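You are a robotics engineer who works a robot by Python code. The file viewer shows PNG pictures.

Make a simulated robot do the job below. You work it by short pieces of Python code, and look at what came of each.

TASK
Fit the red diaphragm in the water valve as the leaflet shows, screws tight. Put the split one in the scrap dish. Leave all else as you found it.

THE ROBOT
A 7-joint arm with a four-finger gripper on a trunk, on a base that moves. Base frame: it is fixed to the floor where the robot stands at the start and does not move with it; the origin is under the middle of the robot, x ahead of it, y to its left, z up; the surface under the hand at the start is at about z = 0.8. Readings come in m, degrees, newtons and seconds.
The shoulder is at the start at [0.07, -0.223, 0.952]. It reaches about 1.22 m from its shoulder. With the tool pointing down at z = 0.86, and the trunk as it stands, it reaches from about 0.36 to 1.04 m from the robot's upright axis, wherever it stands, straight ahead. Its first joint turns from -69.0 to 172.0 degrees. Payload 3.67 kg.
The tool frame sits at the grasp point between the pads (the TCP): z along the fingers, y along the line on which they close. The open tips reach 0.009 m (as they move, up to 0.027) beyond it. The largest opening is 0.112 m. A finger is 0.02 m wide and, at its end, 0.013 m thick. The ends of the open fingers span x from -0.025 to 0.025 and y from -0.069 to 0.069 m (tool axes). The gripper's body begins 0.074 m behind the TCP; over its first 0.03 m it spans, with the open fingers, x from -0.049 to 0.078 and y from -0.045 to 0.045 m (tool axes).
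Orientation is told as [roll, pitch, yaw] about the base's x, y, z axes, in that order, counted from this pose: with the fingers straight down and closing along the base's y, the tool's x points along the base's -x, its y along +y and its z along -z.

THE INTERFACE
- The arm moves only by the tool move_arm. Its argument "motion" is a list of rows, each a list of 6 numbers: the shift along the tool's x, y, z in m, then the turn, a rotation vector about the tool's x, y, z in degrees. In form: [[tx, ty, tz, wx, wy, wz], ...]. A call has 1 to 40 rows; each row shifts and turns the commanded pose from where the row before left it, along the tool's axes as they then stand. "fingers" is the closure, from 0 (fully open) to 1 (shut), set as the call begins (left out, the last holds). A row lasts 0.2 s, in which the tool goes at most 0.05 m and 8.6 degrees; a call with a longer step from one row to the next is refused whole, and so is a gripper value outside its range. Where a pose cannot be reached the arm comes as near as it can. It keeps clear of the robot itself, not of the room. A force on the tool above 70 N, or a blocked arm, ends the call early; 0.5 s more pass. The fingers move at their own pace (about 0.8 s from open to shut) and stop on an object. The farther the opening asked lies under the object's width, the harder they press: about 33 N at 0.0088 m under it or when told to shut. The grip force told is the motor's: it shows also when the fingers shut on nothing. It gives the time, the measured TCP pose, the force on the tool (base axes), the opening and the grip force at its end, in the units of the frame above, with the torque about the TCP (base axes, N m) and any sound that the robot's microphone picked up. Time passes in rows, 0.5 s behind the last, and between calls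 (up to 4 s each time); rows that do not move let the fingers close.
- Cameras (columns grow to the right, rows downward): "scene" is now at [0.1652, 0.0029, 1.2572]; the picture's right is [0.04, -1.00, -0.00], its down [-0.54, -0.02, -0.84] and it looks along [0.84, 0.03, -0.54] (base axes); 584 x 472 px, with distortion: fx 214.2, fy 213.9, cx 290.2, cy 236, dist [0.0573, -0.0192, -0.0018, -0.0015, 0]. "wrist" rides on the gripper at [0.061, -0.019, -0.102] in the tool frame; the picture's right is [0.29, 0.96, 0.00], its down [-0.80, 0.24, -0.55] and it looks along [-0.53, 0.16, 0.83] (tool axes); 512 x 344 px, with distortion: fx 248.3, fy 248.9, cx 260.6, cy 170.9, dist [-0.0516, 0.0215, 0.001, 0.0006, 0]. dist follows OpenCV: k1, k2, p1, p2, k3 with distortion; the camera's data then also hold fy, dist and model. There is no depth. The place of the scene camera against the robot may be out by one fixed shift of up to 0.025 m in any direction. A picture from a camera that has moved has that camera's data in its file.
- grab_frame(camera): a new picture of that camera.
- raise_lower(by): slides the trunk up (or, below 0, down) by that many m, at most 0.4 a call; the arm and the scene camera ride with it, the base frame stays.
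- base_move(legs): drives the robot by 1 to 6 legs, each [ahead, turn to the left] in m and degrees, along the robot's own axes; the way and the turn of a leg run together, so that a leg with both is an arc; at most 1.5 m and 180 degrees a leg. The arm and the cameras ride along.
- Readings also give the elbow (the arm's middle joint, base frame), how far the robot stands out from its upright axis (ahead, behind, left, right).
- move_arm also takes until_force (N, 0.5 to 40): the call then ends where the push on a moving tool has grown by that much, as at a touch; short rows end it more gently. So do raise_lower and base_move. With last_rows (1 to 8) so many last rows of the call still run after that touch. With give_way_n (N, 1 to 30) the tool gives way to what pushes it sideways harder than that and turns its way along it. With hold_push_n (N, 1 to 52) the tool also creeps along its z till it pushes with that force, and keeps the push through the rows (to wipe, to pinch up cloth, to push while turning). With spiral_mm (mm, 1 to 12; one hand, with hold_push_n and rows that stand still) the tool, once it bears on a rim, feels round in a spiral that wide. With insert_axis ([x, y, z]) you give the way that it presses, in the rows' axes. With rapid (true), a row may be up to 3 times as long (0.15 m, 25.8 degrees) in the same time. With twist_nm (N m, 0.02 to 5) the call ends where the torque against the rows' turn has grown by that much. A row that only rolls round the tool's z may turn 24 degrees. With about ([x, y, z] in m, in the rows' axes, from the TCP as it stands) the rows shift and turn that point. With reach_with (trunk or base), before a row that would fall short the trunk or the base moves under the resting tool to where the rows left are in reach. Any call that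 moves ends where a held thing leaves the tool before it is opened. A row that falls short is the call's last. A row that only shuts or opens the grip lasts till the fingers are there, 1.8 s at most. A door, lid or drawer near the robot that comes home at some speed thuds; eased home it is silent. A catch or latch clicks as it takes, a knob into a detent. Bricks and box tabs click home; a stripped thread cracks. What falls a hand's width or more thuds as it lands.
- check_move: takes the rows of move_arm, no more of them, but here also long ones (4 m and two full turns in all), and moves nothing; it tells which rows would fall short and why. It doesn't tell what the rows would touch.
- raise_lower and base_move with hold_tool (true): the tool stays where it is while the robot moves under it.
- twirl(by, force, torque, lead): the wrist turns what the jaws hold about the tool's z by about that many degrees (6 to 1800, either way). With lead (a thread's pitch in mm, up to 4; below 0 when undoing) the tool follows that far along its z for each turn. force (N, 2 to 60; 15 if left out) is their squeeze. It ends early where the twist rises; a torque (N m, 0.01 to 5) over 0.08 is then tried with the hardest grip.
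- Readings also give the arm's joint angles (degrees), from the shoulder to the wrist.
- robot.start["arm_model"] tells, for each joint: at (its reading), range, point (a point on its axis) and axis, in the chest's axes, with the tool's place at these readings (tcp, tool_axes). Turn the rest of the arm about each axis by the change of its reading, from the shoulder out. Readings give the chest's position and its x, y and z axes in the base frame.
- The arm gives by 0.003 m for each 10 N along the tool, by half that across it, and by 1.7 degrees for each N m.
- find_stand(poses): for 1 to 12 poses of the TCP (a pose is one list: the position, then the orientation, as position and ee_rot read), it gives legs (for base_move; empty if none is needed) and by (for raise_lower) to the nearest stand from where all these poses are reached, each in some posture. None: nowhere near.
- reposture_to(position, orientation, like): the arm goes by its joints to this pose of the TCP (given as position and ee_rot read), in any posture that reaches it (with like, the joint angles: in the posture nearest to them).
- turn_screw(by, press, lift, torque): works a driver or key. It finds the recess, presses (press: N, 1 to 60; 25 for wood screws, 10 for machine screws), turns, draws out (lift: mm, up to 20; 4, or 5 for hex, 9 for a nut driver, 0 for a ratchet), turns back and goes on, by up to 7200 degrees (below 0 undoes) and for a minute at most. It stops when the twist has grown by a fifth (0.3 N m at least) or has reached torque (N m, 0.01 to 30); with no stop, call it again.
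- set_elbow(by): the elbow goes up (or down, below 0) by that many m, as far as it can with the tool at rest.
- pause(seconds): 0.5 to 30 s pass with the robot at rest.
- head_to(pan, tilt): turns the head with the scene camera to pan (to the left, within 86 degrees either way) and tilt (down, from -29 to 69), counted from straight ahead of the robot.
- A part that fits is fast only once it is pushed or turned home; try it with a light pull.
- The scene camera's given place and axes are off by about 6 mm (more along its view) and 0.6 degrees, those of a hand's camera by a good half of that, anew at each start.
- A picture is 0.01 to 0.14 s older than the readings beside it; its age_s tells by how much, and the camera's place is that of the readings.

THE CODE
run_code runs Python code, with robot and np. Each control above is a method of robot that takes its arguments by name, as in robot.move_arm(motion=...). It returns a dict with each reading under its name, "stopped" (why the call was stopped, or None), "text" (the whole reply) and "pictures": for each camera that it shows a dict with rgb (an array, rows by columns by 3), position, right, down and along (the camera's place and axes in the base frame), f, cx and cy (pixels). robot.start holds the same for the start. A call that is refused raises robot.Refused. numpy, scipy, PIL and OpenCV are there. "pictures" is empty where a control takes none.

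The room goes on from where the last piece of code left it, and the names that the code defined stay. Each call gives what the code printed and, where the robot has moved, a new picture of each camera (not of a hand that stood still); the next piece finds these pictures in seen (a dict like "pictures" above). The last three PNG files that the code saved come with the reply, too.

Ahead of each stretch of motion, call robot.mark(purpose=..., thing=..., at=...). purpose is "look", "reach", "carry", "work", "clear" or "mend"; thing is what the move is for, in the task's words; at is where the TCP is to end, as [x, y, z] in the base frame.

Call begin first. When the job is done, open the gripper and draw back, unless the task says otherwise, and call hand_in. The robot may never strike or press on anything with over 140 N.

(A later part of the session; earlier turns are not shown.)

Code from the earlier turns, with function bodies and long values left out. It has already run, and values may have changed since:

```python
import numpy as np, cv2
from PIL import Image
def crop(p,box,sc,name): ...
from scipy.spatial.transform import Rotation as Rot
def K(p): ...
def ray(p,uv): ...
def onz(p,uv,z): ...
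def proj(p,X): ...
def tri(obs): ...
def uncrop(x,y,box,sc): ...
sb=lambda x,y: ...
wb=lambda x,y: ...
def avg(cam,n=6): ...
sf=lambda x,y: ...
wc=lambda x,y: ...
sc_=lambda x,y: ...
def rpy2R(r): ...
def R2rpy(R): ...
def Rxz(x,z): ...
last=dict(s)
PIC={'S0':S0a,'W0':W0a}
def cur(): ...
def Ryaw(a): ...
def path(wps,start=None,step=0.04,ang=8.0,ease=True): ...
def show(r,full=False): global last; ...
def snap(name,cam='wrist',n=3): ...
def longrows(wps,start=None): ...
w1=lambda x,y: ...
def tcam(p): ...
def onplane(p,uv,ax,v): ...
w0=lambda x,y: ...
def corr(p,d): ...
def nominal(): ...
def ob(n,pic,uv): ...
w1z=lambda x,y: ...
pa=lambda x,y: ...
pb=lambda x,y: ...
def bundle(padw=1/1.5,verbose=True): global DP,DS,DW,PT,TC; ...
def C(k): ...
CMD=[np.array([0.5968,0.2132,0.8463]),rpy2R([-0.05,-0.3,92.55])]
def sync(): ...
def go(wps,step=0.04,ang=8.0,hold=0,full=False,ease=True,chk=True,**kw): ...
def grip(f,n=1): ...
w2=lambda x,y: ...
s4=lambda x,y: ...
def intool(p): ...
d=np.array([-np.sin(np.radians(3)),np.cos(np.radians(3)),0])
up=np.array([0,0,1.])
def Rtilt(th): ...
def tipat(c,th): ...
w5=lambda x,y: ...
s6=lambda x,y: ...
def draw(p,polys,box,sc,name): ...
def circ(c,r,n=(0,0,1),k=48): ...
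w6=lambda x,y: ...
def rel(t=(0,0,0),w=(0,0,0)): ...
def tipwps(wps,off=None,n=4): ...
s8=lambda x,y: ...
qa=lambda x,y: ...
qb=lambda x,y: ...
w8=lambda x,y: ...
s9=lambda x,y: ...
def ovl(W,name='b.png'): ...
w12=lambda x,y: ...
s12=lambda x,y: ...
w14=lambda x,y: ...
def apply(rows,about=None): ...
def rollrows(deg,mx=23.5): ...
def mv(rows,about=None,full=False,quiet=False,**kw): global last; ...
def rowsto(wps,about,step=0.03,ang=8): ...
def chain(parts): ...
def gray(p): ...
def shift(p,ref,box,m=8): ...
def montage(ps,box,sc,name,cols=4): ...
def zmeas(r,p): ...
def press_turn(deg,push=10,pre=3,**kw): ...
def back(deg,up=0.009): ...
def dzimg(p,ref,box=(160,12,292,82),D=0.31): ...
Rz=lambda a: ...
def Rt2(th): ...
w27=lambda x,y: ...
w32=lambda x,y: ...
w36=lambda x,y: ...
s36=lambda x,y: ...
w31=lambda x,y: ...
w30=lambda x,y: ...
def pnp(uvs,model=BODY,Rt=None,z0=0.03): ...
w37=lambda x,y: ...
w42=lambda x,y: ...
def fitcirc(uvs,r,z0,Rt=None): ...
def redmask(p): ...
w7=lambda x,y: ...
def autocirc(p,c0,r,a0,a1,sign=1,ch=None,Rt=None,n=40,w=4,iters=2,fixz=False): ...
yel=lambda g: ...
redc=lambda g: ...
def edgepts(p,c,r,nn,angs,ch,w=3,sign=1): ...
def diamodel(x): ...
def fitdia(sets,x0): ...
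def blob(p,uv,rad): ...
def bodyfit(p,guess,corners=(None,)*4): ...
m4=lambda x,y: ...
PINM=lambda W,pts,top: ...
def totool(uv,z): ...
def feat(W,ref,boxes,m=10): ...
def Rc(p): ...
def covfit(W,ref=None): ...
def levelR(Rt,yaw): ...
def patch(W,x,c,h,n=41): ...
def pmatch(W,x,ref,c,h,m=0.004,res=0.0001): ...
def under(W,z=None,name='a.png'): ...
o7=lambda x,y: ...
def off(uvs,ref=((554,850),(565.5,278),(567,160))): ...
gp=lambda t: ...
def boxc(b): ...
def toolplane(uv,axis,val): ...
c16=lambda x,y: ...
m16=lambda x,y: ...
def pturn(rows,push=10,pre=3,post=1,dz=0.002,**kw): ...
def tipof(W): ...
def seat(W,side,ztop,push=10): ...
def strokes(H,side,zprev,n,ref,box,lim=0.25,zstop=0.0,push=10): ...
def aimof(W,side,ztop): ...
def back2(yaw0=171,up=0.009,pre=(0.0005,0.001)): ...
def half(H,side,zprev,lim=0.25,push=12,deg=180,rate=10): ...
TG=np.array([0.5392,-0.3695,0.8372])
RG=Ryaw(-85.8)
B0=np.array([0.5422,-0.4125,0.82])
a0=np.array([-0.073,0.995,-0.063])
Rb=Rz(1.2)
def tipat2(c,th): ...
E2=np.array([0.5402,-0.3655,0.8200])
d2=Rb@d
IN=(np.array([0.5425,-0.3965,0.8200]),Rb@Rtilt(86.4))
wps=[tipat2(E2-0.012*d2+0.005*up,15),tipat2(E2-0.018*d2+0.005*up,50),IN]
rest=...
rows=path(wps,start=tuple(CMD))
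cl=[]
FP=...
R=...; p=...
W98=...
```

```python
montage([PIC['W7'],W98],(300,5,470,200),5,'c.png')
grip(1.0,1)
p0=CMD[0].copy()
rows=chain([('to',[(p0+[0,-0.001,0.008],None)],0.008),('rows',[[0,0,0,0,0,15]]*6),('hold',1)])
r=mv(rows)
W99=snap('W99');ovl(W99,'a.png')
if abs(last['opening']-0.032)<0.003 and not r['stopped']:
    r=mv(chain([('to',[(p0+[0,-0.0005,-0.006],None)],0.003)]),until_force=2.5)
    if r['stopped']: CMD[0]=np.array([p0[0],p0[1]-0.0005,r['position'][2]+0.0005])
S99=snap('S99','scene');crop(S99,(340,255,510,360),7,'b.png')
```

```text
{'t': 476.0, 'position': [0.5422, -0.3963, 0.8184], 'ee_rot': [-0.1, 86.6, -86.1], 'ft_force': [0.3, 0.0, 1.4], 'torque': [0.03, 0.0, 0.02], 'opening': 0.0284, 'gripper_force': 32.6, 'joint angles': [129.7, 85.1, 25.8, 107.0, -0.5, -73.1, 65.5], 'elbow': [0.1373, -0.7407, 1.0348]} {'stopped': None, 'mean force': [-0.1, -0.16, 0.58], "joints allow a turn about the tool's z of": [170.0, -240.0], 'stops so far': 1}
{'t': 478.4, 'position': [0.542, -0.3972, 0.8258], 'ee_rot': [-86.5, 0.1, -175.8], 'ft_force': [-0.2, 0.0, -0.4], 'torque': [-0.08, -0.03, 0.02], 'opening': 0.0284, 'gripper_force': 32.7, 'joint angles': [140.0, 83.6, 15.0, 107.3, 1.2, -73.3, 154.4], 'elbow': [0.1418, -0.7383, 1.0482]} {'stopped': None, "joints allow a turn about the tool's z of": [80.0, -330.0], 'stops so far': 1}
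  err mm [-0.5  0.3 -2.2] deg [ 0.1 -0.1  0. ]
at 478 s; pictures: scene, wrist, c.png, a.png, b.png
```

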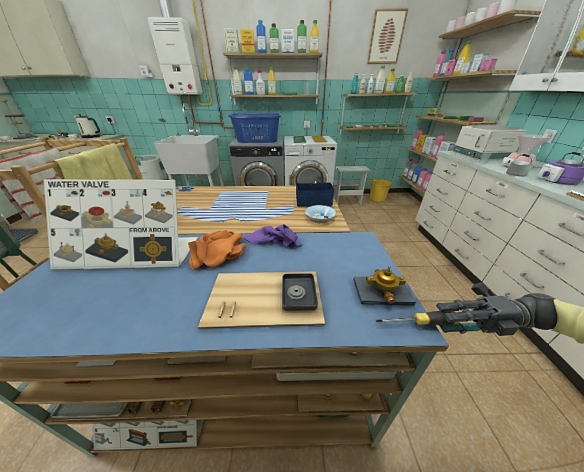

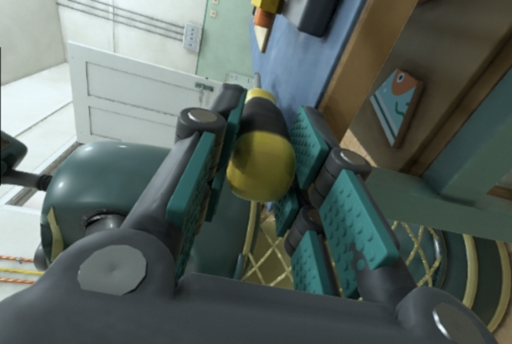

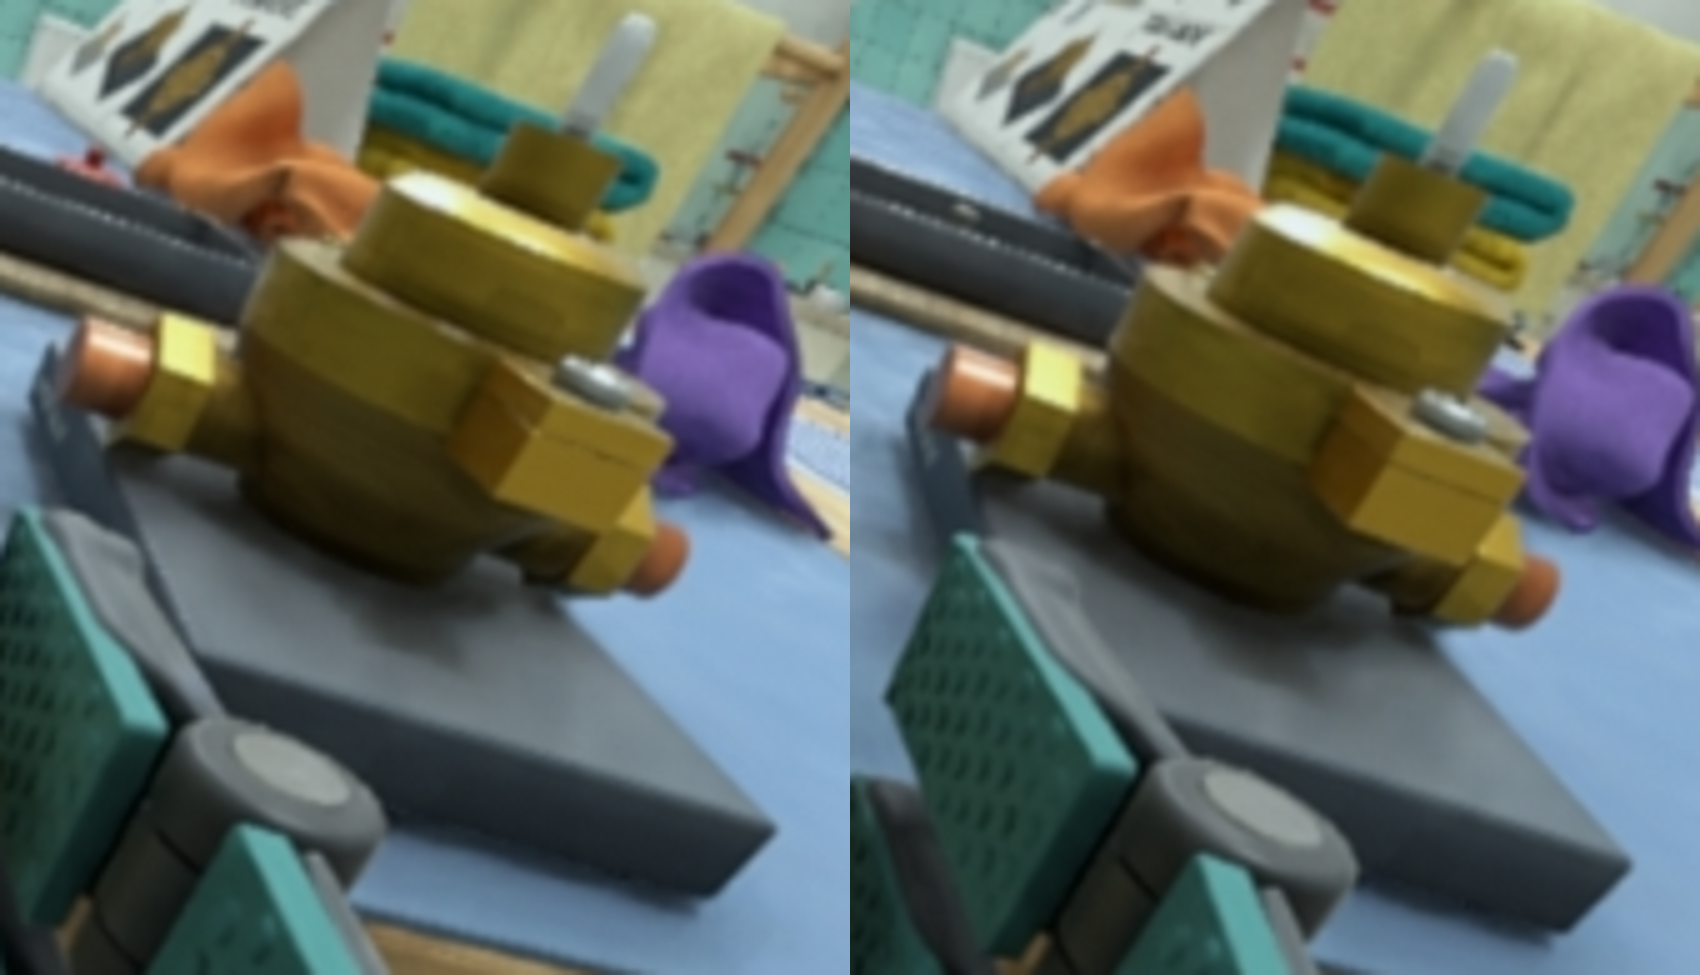

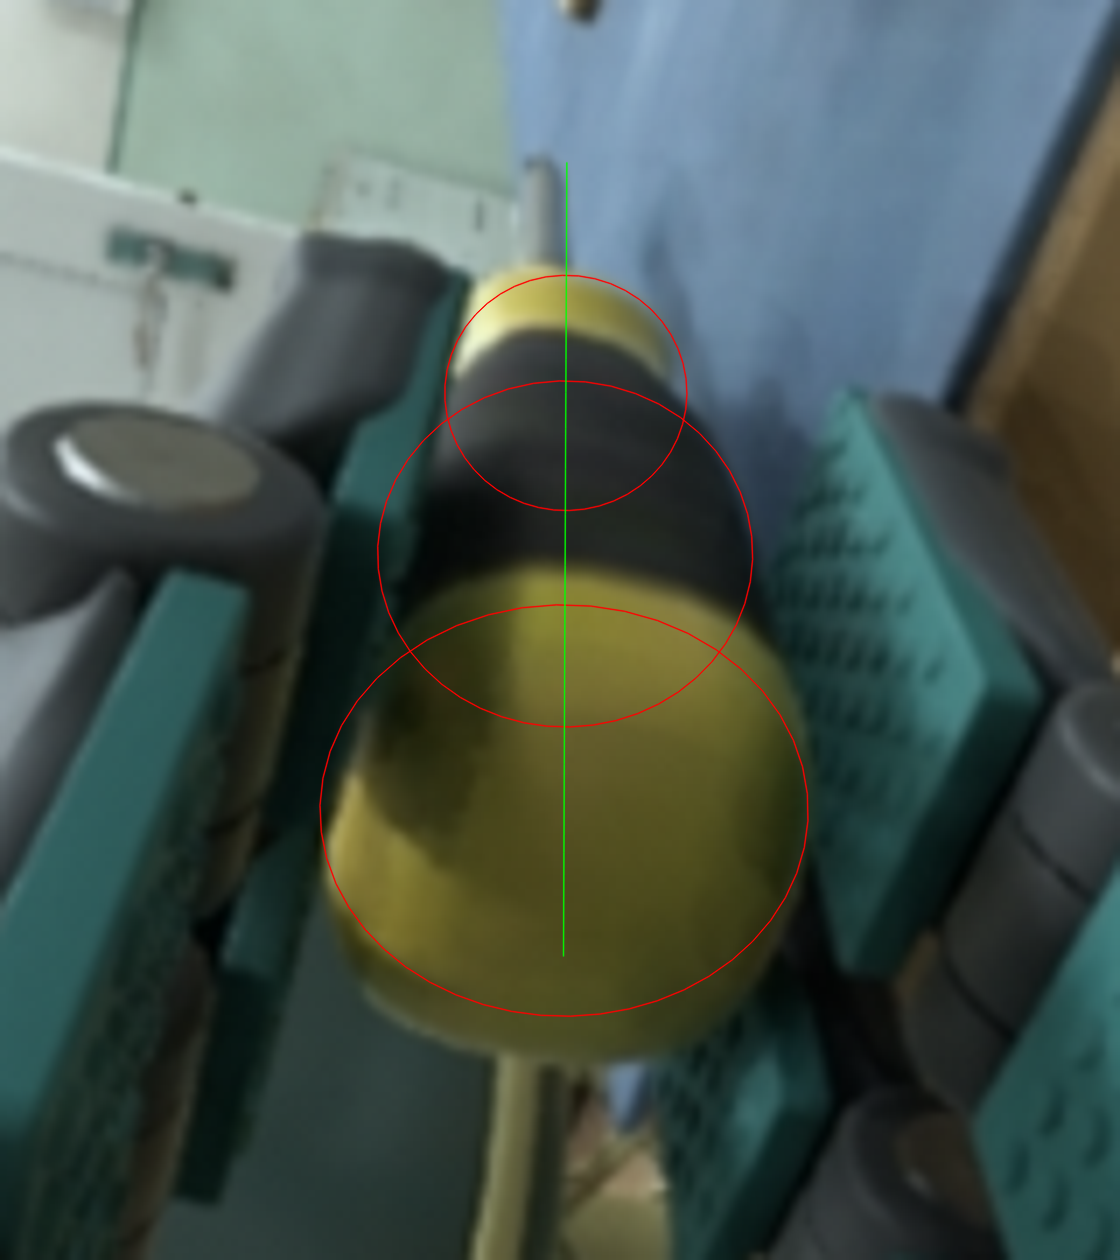

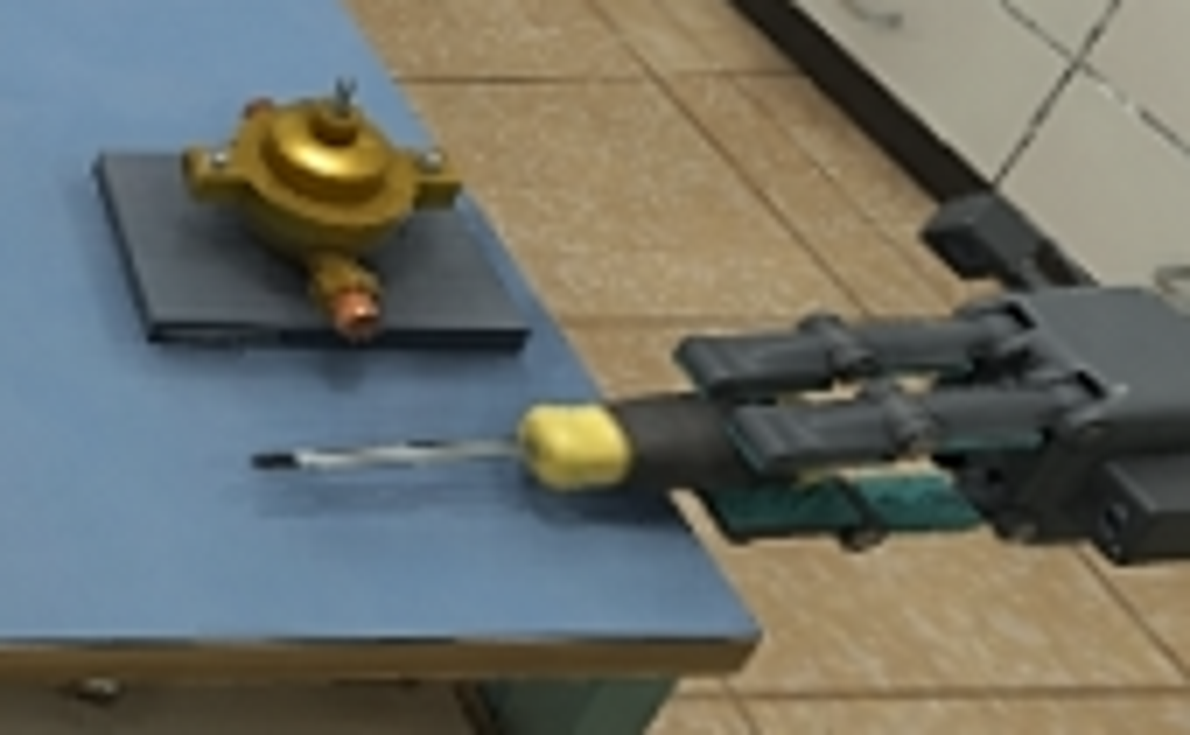

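```python
r=mv(chain([('to',[(p0+[0,-0.0005,-0.008],None)],0.003)]),until_force=2.5)
print(r['stopped'])
if r['stopped'] and r['position'][2]<0.821:
    CMD[0]=np.array([p0[0],p0[1]-0.0005,r['position'][2]+0.0003])
    robot.mark(purpose='clear',thing='screwdriver',at=[0.545,-0.45,0.82])
    grip(0.58,1)
W100=snap('W100');ovl(W100,'a.png');S100=snap('S100','scene');crop(S100,(340,255,510,360),7,'b.png')
```

```text
{'t': 480.1, 'position': [0.5422, -0.3967, 0.8171], 'ee_rot': [-86.5, 0.1, -175.8], 'ft_force': [-0.4, 0.3, -1.1], 'torque': [-0.07, -0.06, 0.03], 'opening': 0.0284, 'gripper_force': 32.7, 'joint angles': [138.7, 82.8, 14.8, 107.1, 2.0, -73.2, 152.7], 'elbow': [0.1452, -0.7394, 1.0497]} {'stopped': "stopped in row 6: the force on the tool changed by as much as was asked; the commanded pose now lies on the row's line, as far along as the tool got", "joints allow a turn about the tool's z of": [80.0, -330.0], 'stops so far': 1, 'stopped in row 6': "the force on the tool changed by as much as was asked; the commanded pose now lies on the row's line, as far along as the tool got"}
  err mm [-0.3  0.3  5.1] deg [ 0.1 -0.1  0. ]
stopped in row 6: the force on the tool changed by as much as was asked; the commanded pose now lies on the row's line, as far along as the tool got
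{'t': 480.8, 'position': [0.5426, -0.397, 0.8173], 'ee_rot': [-86.5, 0.1, -175.8], 'ft_force': [0.2, -0.2, 0.9], 'torque': [-0.01, 0.01, -0.01], 'opening': 0.0473, 'gripper_force': 0.1, 'joint angles': [138.7, 82.7, 14.9, 107.1, 2.1, -73.3, 152.6], 'elbow': [0.1474, -0.7375, 1.0492]} {'stopped': None, 'mean force': [-0.01, -0.13, -0.5], "joints allow a turn about the tool's z of": [80.0, -330.0], 'stops so far': 1}
at 481 s; pictures: scene, wrist, a.png, b.png
```

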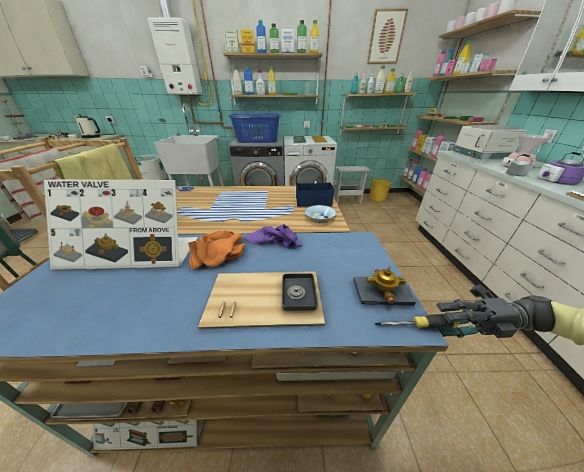

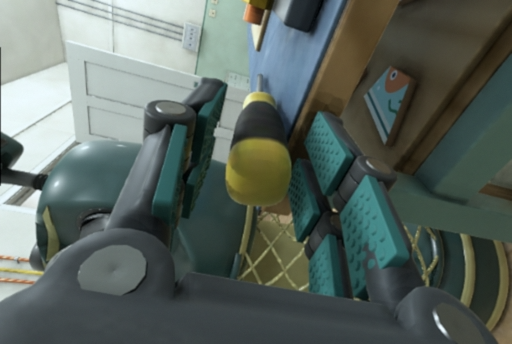

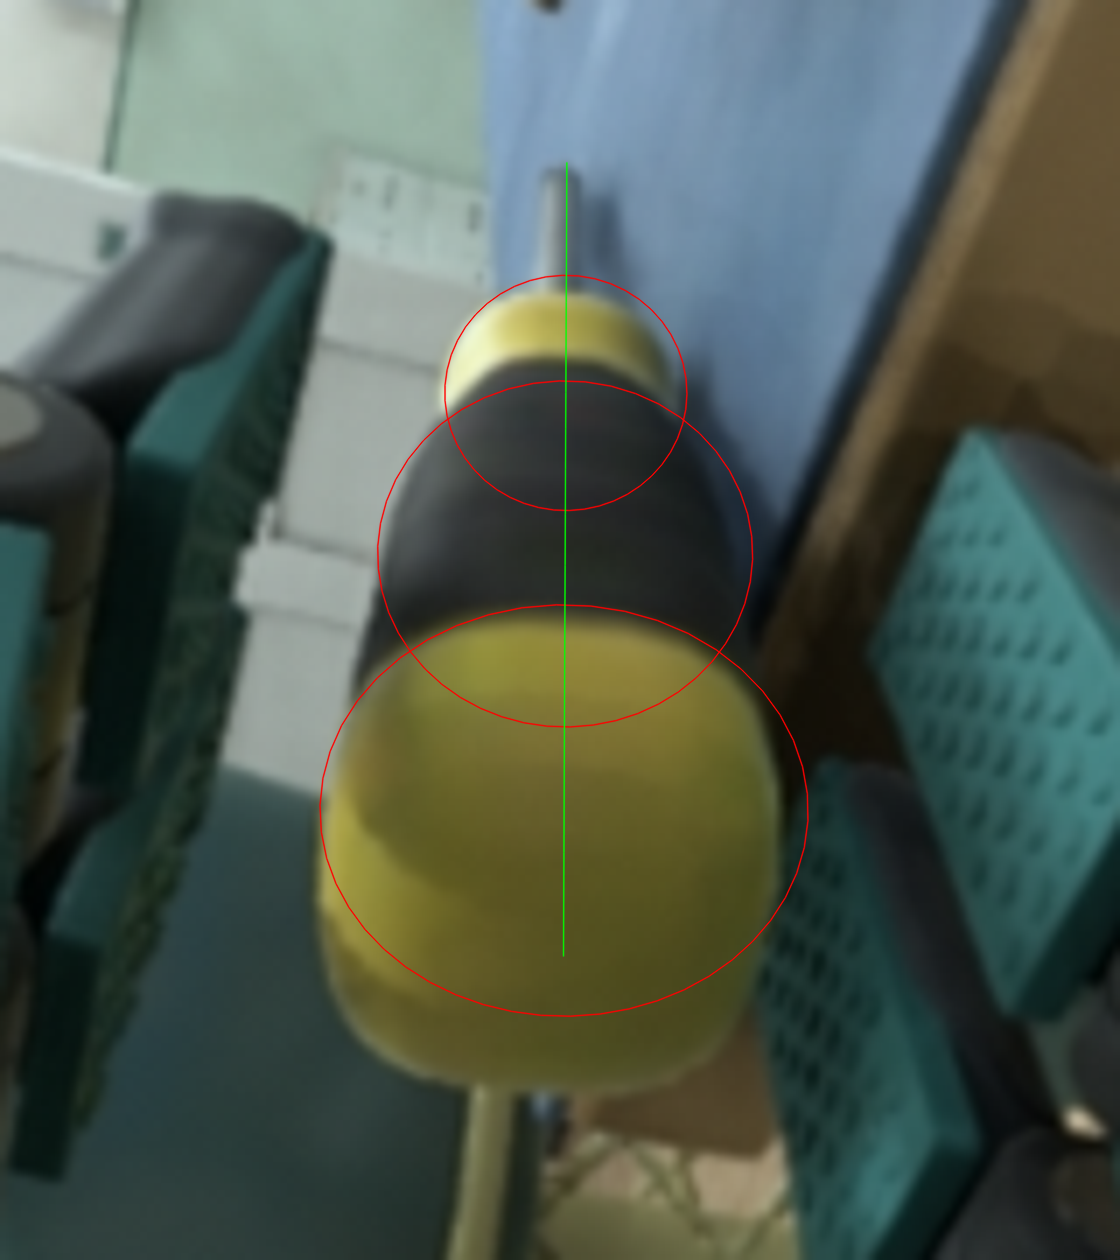

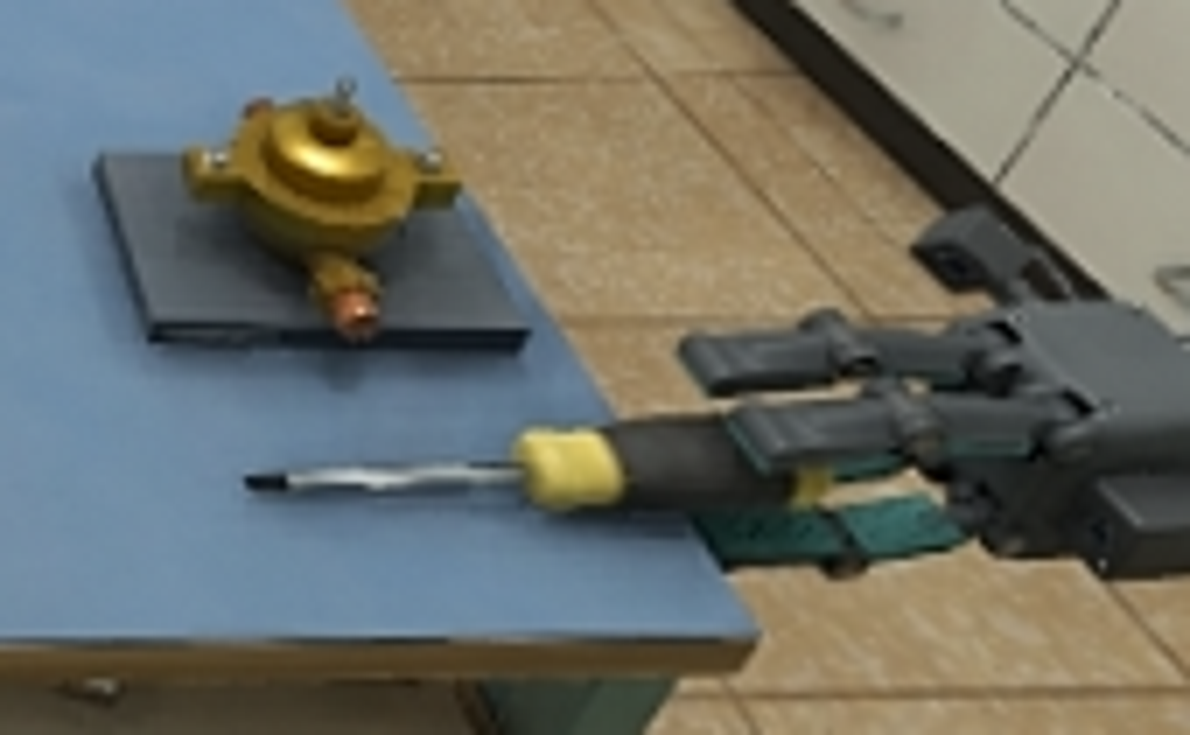

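```python
TG=np.array([0.5395,-0.3695,0.8378]);RG=Ryaw(-86.3)
robot.mark(purpose='reach',thing='screwdriver, from above',at=TG.round(3).tolist())
wps=[rel((0,0,-0.03)),rel((0,-0.003,-0.056)),([0.546,-0.452,0.868],Rtilt(65)@Rz(66)),([0.542,-0.408,0.895],Rtilt(25)@Rz(22)),(TG+[0,0,0.04],RG),(TG+[0,0,0.004],RG)]
rows=path(wps,start=tuple(CMD));p,R=CMD[0].copy(),CMD[1].copy()
B0=np.array([0.5418,-0.413,0.8185]);a0=np.array([-0.065,0.996,-0.06]);cl=[]
for q in rows:
    p=p+R@np.array(q[:3]);R=R@Rot.from_rotvec(q[3:],degrees=True).as_matrix();X=p+FP@R.T-B0;s_=np.clip(X@a0,0.012,0.1)
    cl.append(round(float(np.linalg.norm(X-s_[:,None]*a0,axis=1).min()-0.017)*1e3))
print(cl)
if min(cl)>=4:
    r=go(wps,hold=1,fingers=0.55)
    W101=snap('W101');montage([PIC['W5'],W101],(100,0,400,230),3,'a.png')
    for b in [(270,5,335,60),(212,172,275,212)]: print(shift(W101,PIC['W5'],(b[0],max(b[1],14),b[2],b[3]),14))
```

```text
[7, 16, 14, 15, 19, 24, 28, 29, 30, 30, 31, 31, 31, 31, 29, 27, 26, 15, 7]
{'t': 485.2, 'position': [0.5387, -0.3715, 0.8413], 'ee_rot': [-0.2, -0.1, -86.4], 'ft_force': [0.8, -0.8, -0.1], 'torque': [0.04, -0.02, -0.01], 'opening': 0.0505, 'gripper_force': 0.0, 'joint angles': [147.1, 68.8, 30.8, 129.7, -78.5, -76.1, 136.0], 'elbow': [0.2109, -0.7015, 1.1704]} {'stopped': None, "joints allow a turn about the tool's z of": [140.0, -310.0], 'stops so far': 1}
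  err mm [-0.8 -2.  -0.5] deg [-0.1  0.2 -0.1]
(array([-11.16666667,   0.83333333]), 0.9857824444770813)
(array([-4.        , -3.16666667]), 0.9860275387763977)
at 485 s; pictures: scene, wrist, a.png
```

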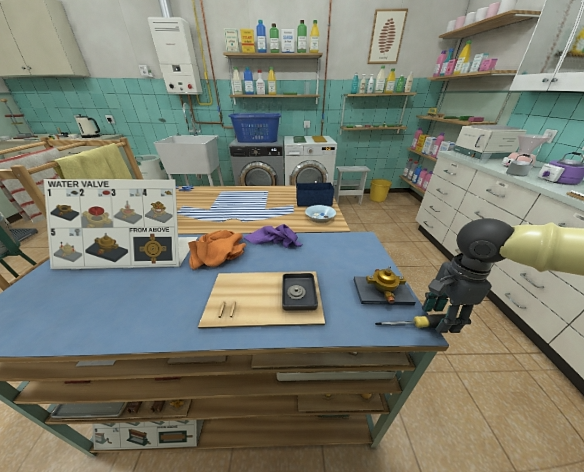

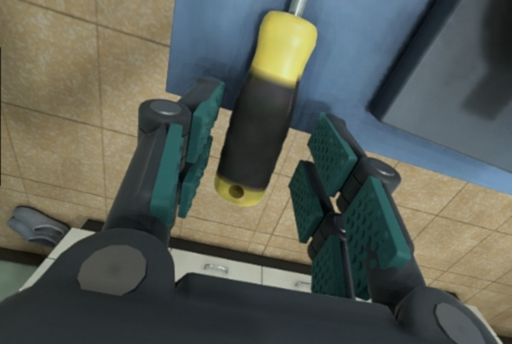

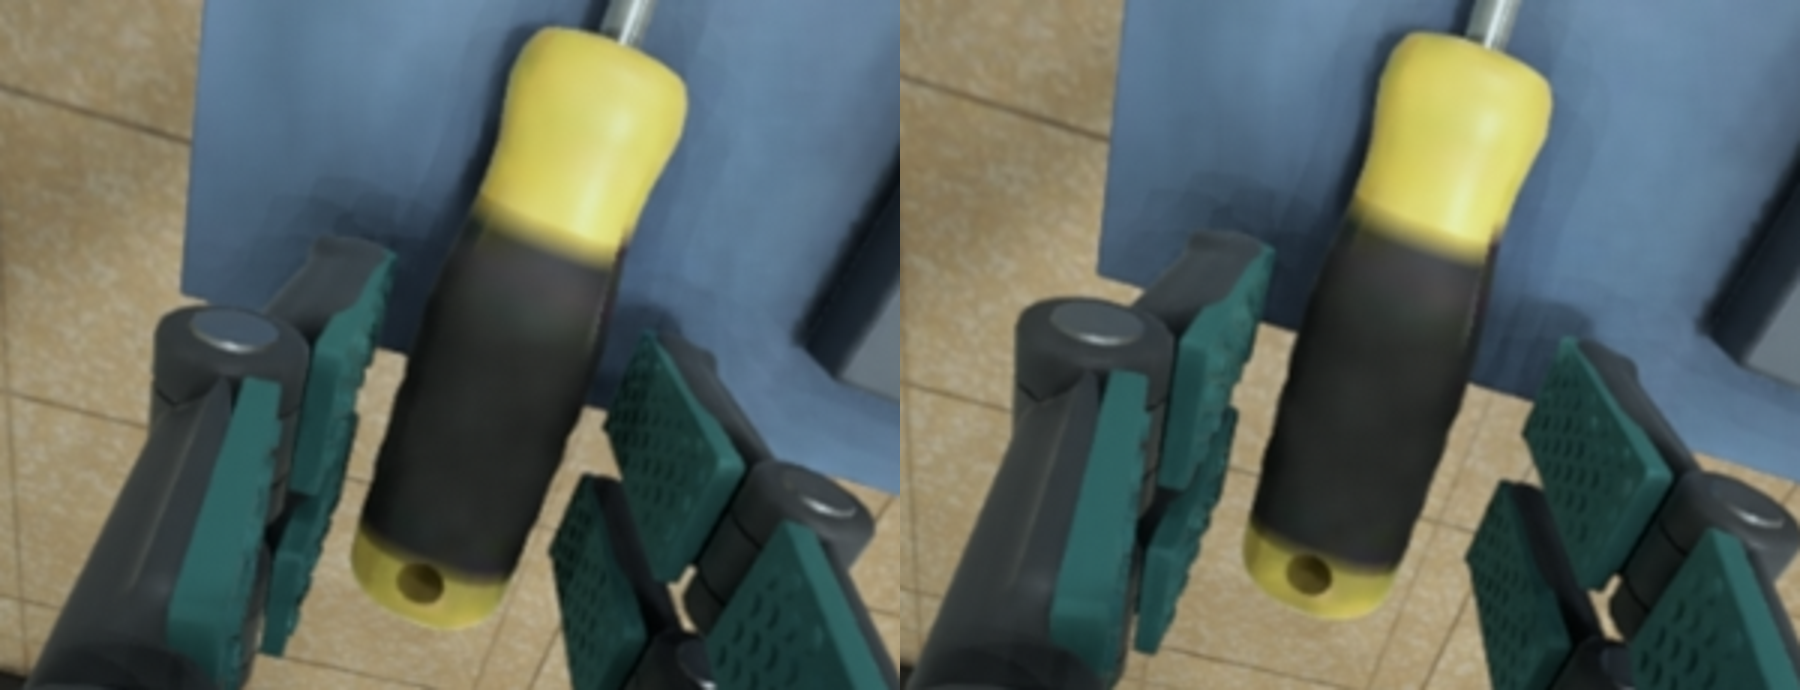

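```python
r=go([rel((0.0003,-0.0017,0.0035),(0,0,-0.4))],step=0.004,hold=0)
grip(1.0,1)
W102=snap('W102');montage([PIC['W2'],PIC['W4'],W102],(150,0,350,230),3,'a.png')
for b in [(272,14,335,60),(212,172,275,212)]: print(shift(W102,PIC['W4'],b,14),shift(PIC['W2'],PIC['W4'],b,14))
```

```text
{'t': 485.7, 'position': [0.5375, -0.3697, 0.8376], 'ee_rot': [-0.2, -0.1, -86.0], 'ft_force': [0.8, -0.4, -0.1], 'torque': [0.02, 0.01, -0.01], 'opening': 0.0505, 'gripper_force': 0.1, 'joint angles': [147.0, 69.0, 30.6, 129.9, -78.9, -75.9, 135.7], 'elbow': [0.2065, -0.6996, 1.1705]} {'stopped': None, "joints allow a turn about the tool's z of": [140.0, -310.0], 'stops so far': 1}
  err mm [-0.3 -0.4 -0.7] deg [-0.1  0.2 -0.1]
{'t': 486.4, 'position': [0.5358, -0.3703, 0.8388], 'ee_rot': [-0.2, 0.0, -86.0], 'ft_force': [-0.2, -1.1, 0.7], 'torque': [-0.04, 0.0, 0.01], 'opening': 0.0338, 'gripper_force': 32.1, 'joint angles': [147.1, 68.9, 30.6, 129.9, -78.8, -75.9, 135.6], 'elbow': [0.2064, -0.7003, 1.1717]} {'stopped': None, 'mean force': [0.09, -0.6, 0.72], "joints allow a turn about the tool's z of": [140.0, -310.0], 'stops so far': 1}
(array([-5.5       ,  2.83333333]), 0.9920141100883484) (array([-5.5, -2.5]), 0.7119012475013733)
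(array([-0.16666667,  1.83333333]), 0.9918977618217468) (array([ 0.33333333, -0.83333333]), 0.8906038403511047)
at 486 s; pictures: scene, wrist, a.png
```

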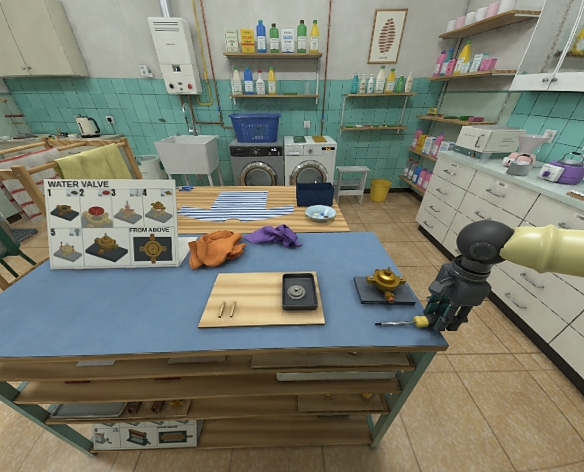

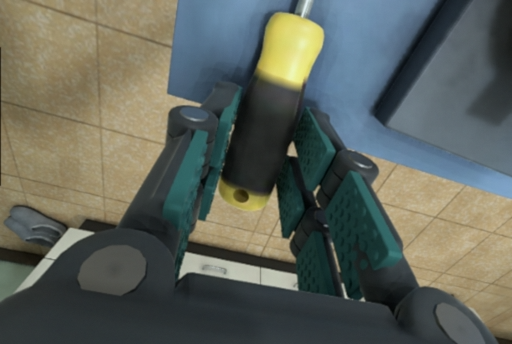

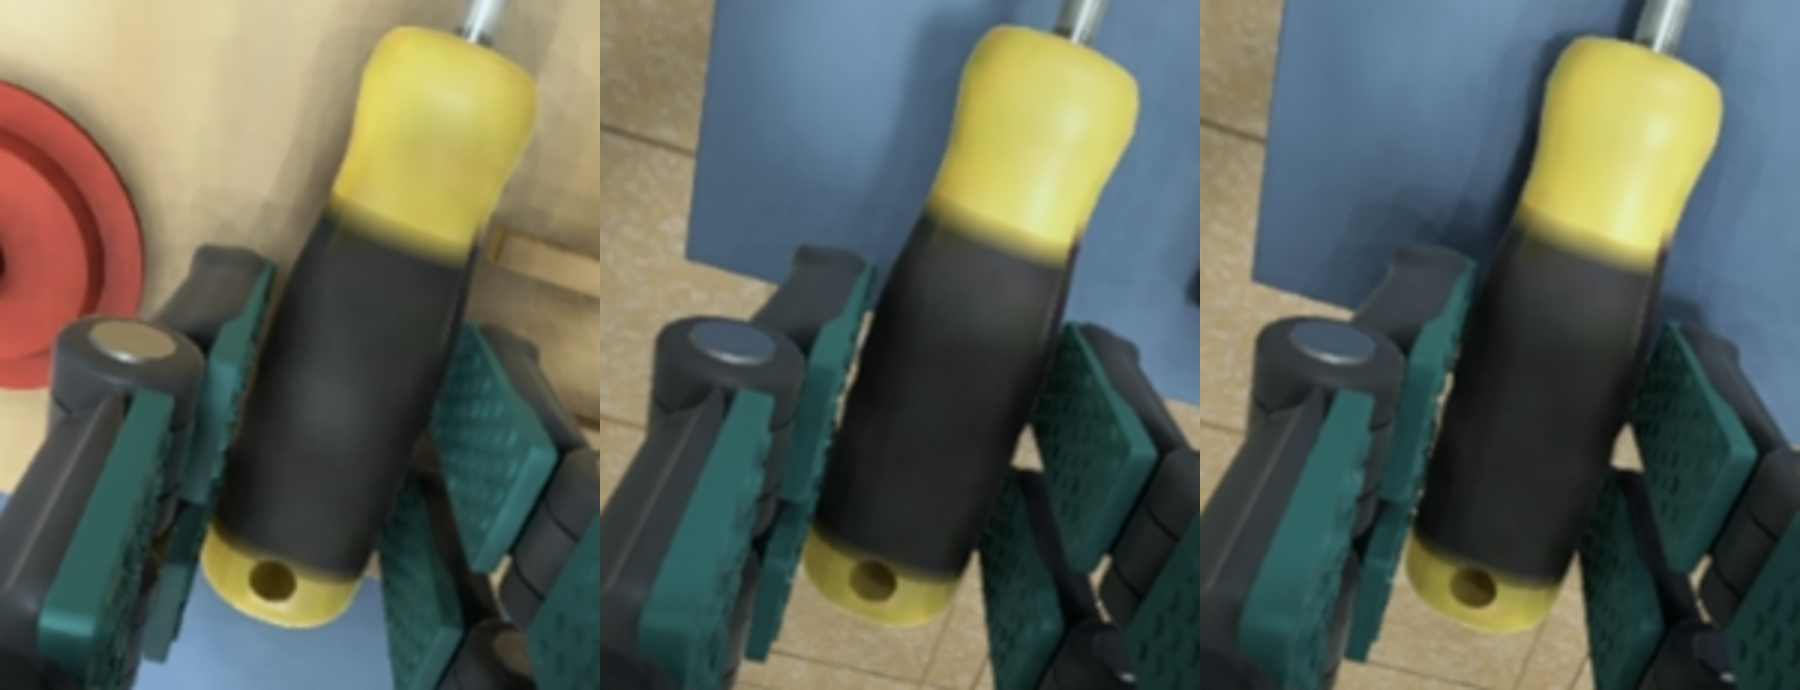

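```python
HOME=np.array([0.5995,0.2135,0.8463]);RH=Ryaw(92.0)
robot.mark(purpose='carry',thing='screwdriver, back to its place on the board',at=HOME.round(3).tolist())
r=go([(CMD[0]+[0,0.003,0.035],None),([0.538,-0.33,0.93],Ryaw(-73)),([0.545,-0.21,0.965],Ryaw(-25)),([0.57,0.05,0.955],Ryaw(45)),([0.597,0.205,0.895],RH),(HOME+[0,0,0.011],RH)],hold=1,step=0.04)
W103=snap('W103');S103=snap('S103','scene');montage([PIC['W2'],W103],(60,0,460,260),2,'a.png');crop(S103,(170,240,340,345),7,'b.png')
```

```text
{'t': 492.2, 'position': [0.5985, 0.2133, 0.8576], 'ee_rot': [0.1, -0.2, 91.5], 'ft_force': [0.3, -0.3, -1.3], 'torque': [0.07, 0.0, 0.02], 'opening': 0.0338, 'gripper_force': 33.2, 'joint angles': [112.7, 6.6, 73.2, 101.8, -69.7, -72.5, -2.8], 'elbow': [0.5556, -0.2473, 1.2098]} {'stopped': None, "joints allow a turn about the tool's z of": [200.0, -170.0], 'stops so far': 1}
  err mm [-1.  -0.2  0.3] deg [ 0.2  0.1 -0.5]
at 492 s; pictures: scene, wrist, a.png, b.png
```

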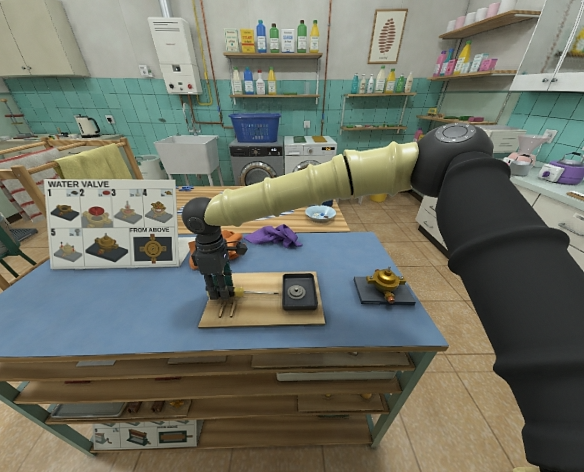

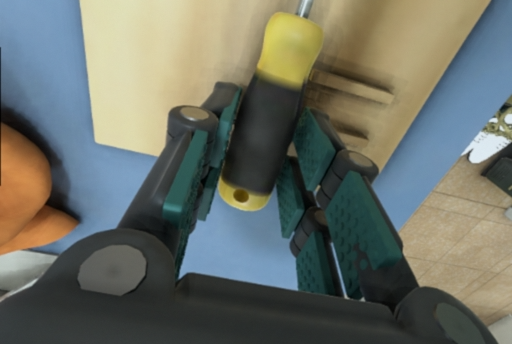

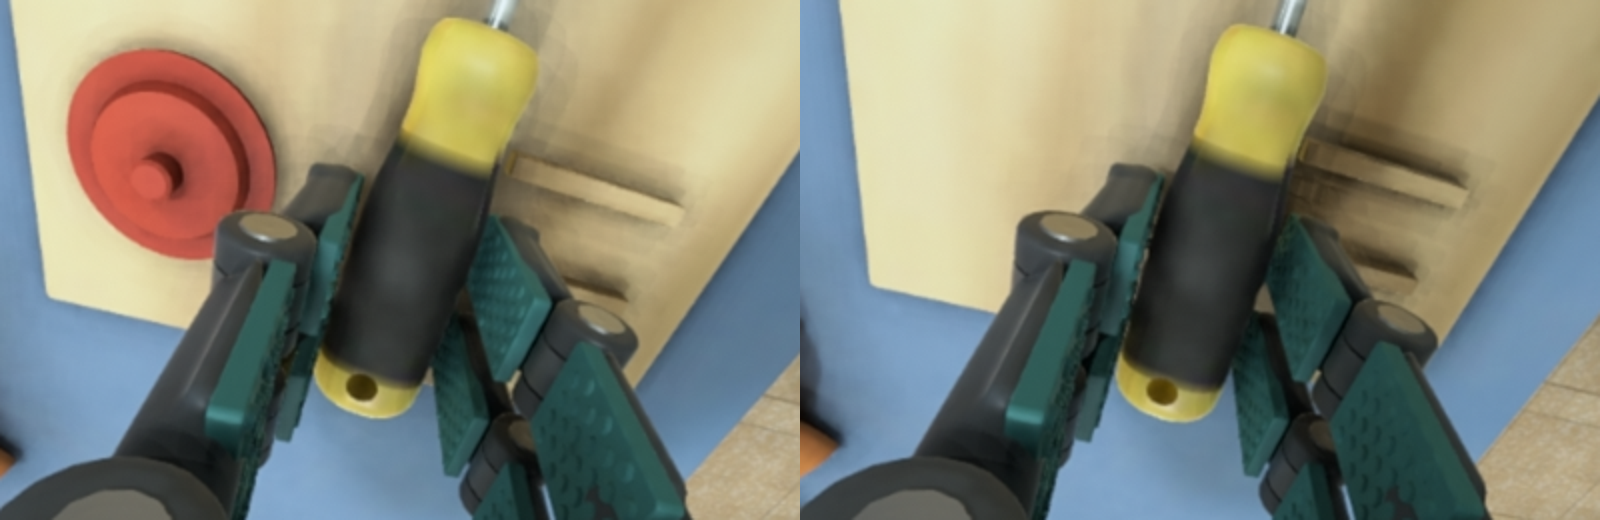

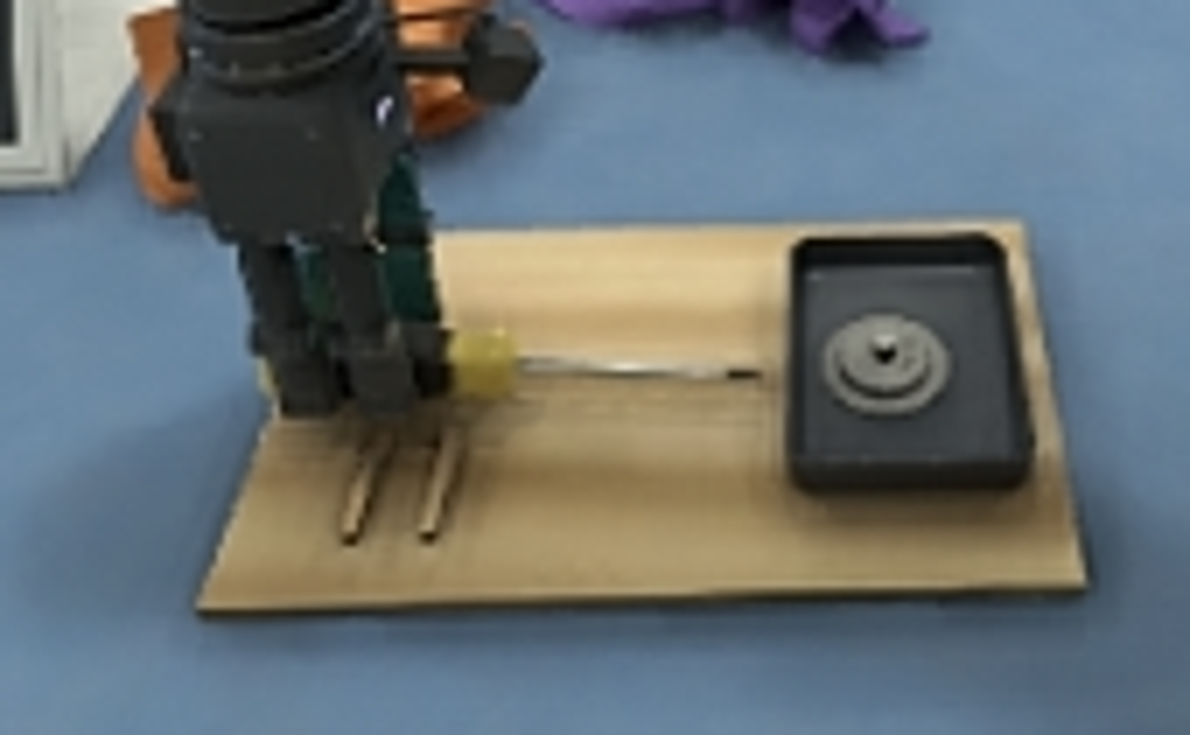

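```python
r=mv(chain([('to',[(HOME+[0,0,0.004],None),(HOME+[0,0,-0.007],None)],0.003)]),until_force=2.5)
print(r['stopped'])
if r['stopped'] and r['position'][2]<0.8495:
    CMD[0]=np.array([HOME[0],HOME[1],r['position'][2]])
    robot.mark(purpose='clear',thing='screwdriver',at=[0.58,0.16,1.0])
    grip(0.56,1)
    W104=snap('W104')
    r=go([(CMD[0]+[0,0,0.05],None)],step=0.03)
    r=go([([0.59,0.19,0.96],None),([0.57,0.12,1.02],Ryaw(75))],step=0.045,fingers=0.0,hold=1,full=True)
W105=snap('W105');S105=snap('S105','scene',6)
Image.fromarray(W105['rgb']).resize((1280,860),Image.BICUBIC).save('a.png');crop(S105,(170,240,440,350),6,'b.png')
```

```text
{'t': 493.9, 'position': [0.5991, 0.2138, 0.8465], 'ee_rot': [0.2, -0.1, 91.8], 'ft_force': [-0.3, 0.7, 1.2], 'torque': [-0.03, 0.02, -0.02], 'opening': 0.0338, 'gripper_force': 32.7, 'joint angles': [111.8, 6.5, 72.8, 101.8, -70.6, -72.2, -2.8], 'elbow': [0.5579, -0.2468, 1.2036]} {'stopped': "stopped in row 6: the force on the tool changed by as much as was asked; the commanded pose now lies on the row's line, as far along as the tool got", "joints allow a turn about the tool's z of": [200.0, -170.0], 'stops so far': 1, 'stopped in row 6': "the force on the tool changed by as much as was asked; the commanded pose now lies on the row's line, as far along as the tool got"}
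  err mm [-0.4  0.3  7.2] deg [ 0.1  0.2 -0.2]
stopped in row 6: the force on the tool changed by as much as was asked; the commanded pose now lies on the row's line, as far along as the tool got
{'t': 494.4, 'position': [0.5992, 0.2136, 0.8463], 'ee_rot': [0.2, -0.1, 91.8], 'ft_force': [0.1, -0.3, 0.0], 'torque': [-0.01, 0.02, 0.0], 'opening': 0.0487, 'gripper_force': 0.1, 'joint angles': [111.8, 6.5, 72.8, 101.8, -70.6, -72.2, -2.8], 'elbow': [0.5567, -0.2471, 1.2023]} {'stopped': None, 'mean force': [0.01, 0.36, 0.31], "joints allow a turn about the tool's z of": [200.0, -170.0], 'stops so far': 1}
{'t': 495.5, 'position': [0.5996, 0.2137, 0.8974], 'ee_rot': [0.1, -0.2, 91.8], 'ft_force': [-0.4, -0.2, 0.5], 'torque': [0.01, 0.04, -0.01], 'opening': 0.0487, 'gripper_force': 0.0, 'joint angles': [114.8, 7.2, 75.2, 101.0, -67.1, -74.9, -4.2], 'elbow': [0.5475, -0.2534, 1.2277]} {'stopped': None, "joints allow a turn about the tool's z of": [210.0, -170.0], 'stops so far': 1}
  err mm [0.1 0.2 0.9] deg [ 0.2  0.1 -0.2]
t: 497.2
position: [0.5671, 0.1191, 1.0202]
ee_rot: [0.2, 0.0, 74.6]
ft_force: [-0.6, -0.3, 0.1]
torque: [0.0, 0.02, 0.04]
opening: 0.1117
gripper_force: 0.1
joint angles: [125.1, 18.2, 78.0, 108.6, -58.0, -80.3, 9.3]
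elbow: [0.4864, -0.3524, 1.304]
joints allow a turn about the tool's z of: [210.0, -190.0]
trunk travel left (down, up): [-0.467, 0.373]
robot x, y, heading: [-0.0006, -0.0014, -0.3]
stands out: [0.649, 0.28, 0.3, 0.426]
chest position: [-0.0002, -0.0017, 1.0186]
chest axes: [[1.0, -0.0001, -0.0001], [0.0001, 1.0, 0.0004], [0.0001, -0.0004, 1.0]]
head pan, tilt: [2.2, 32.9]
stops so far: 1
  err mm [-2.9 -0.9  0.2] deg [ 0.1  0.2 -0.4]
at 497 s; pictures: scene, wrist, a.png, b.png
```

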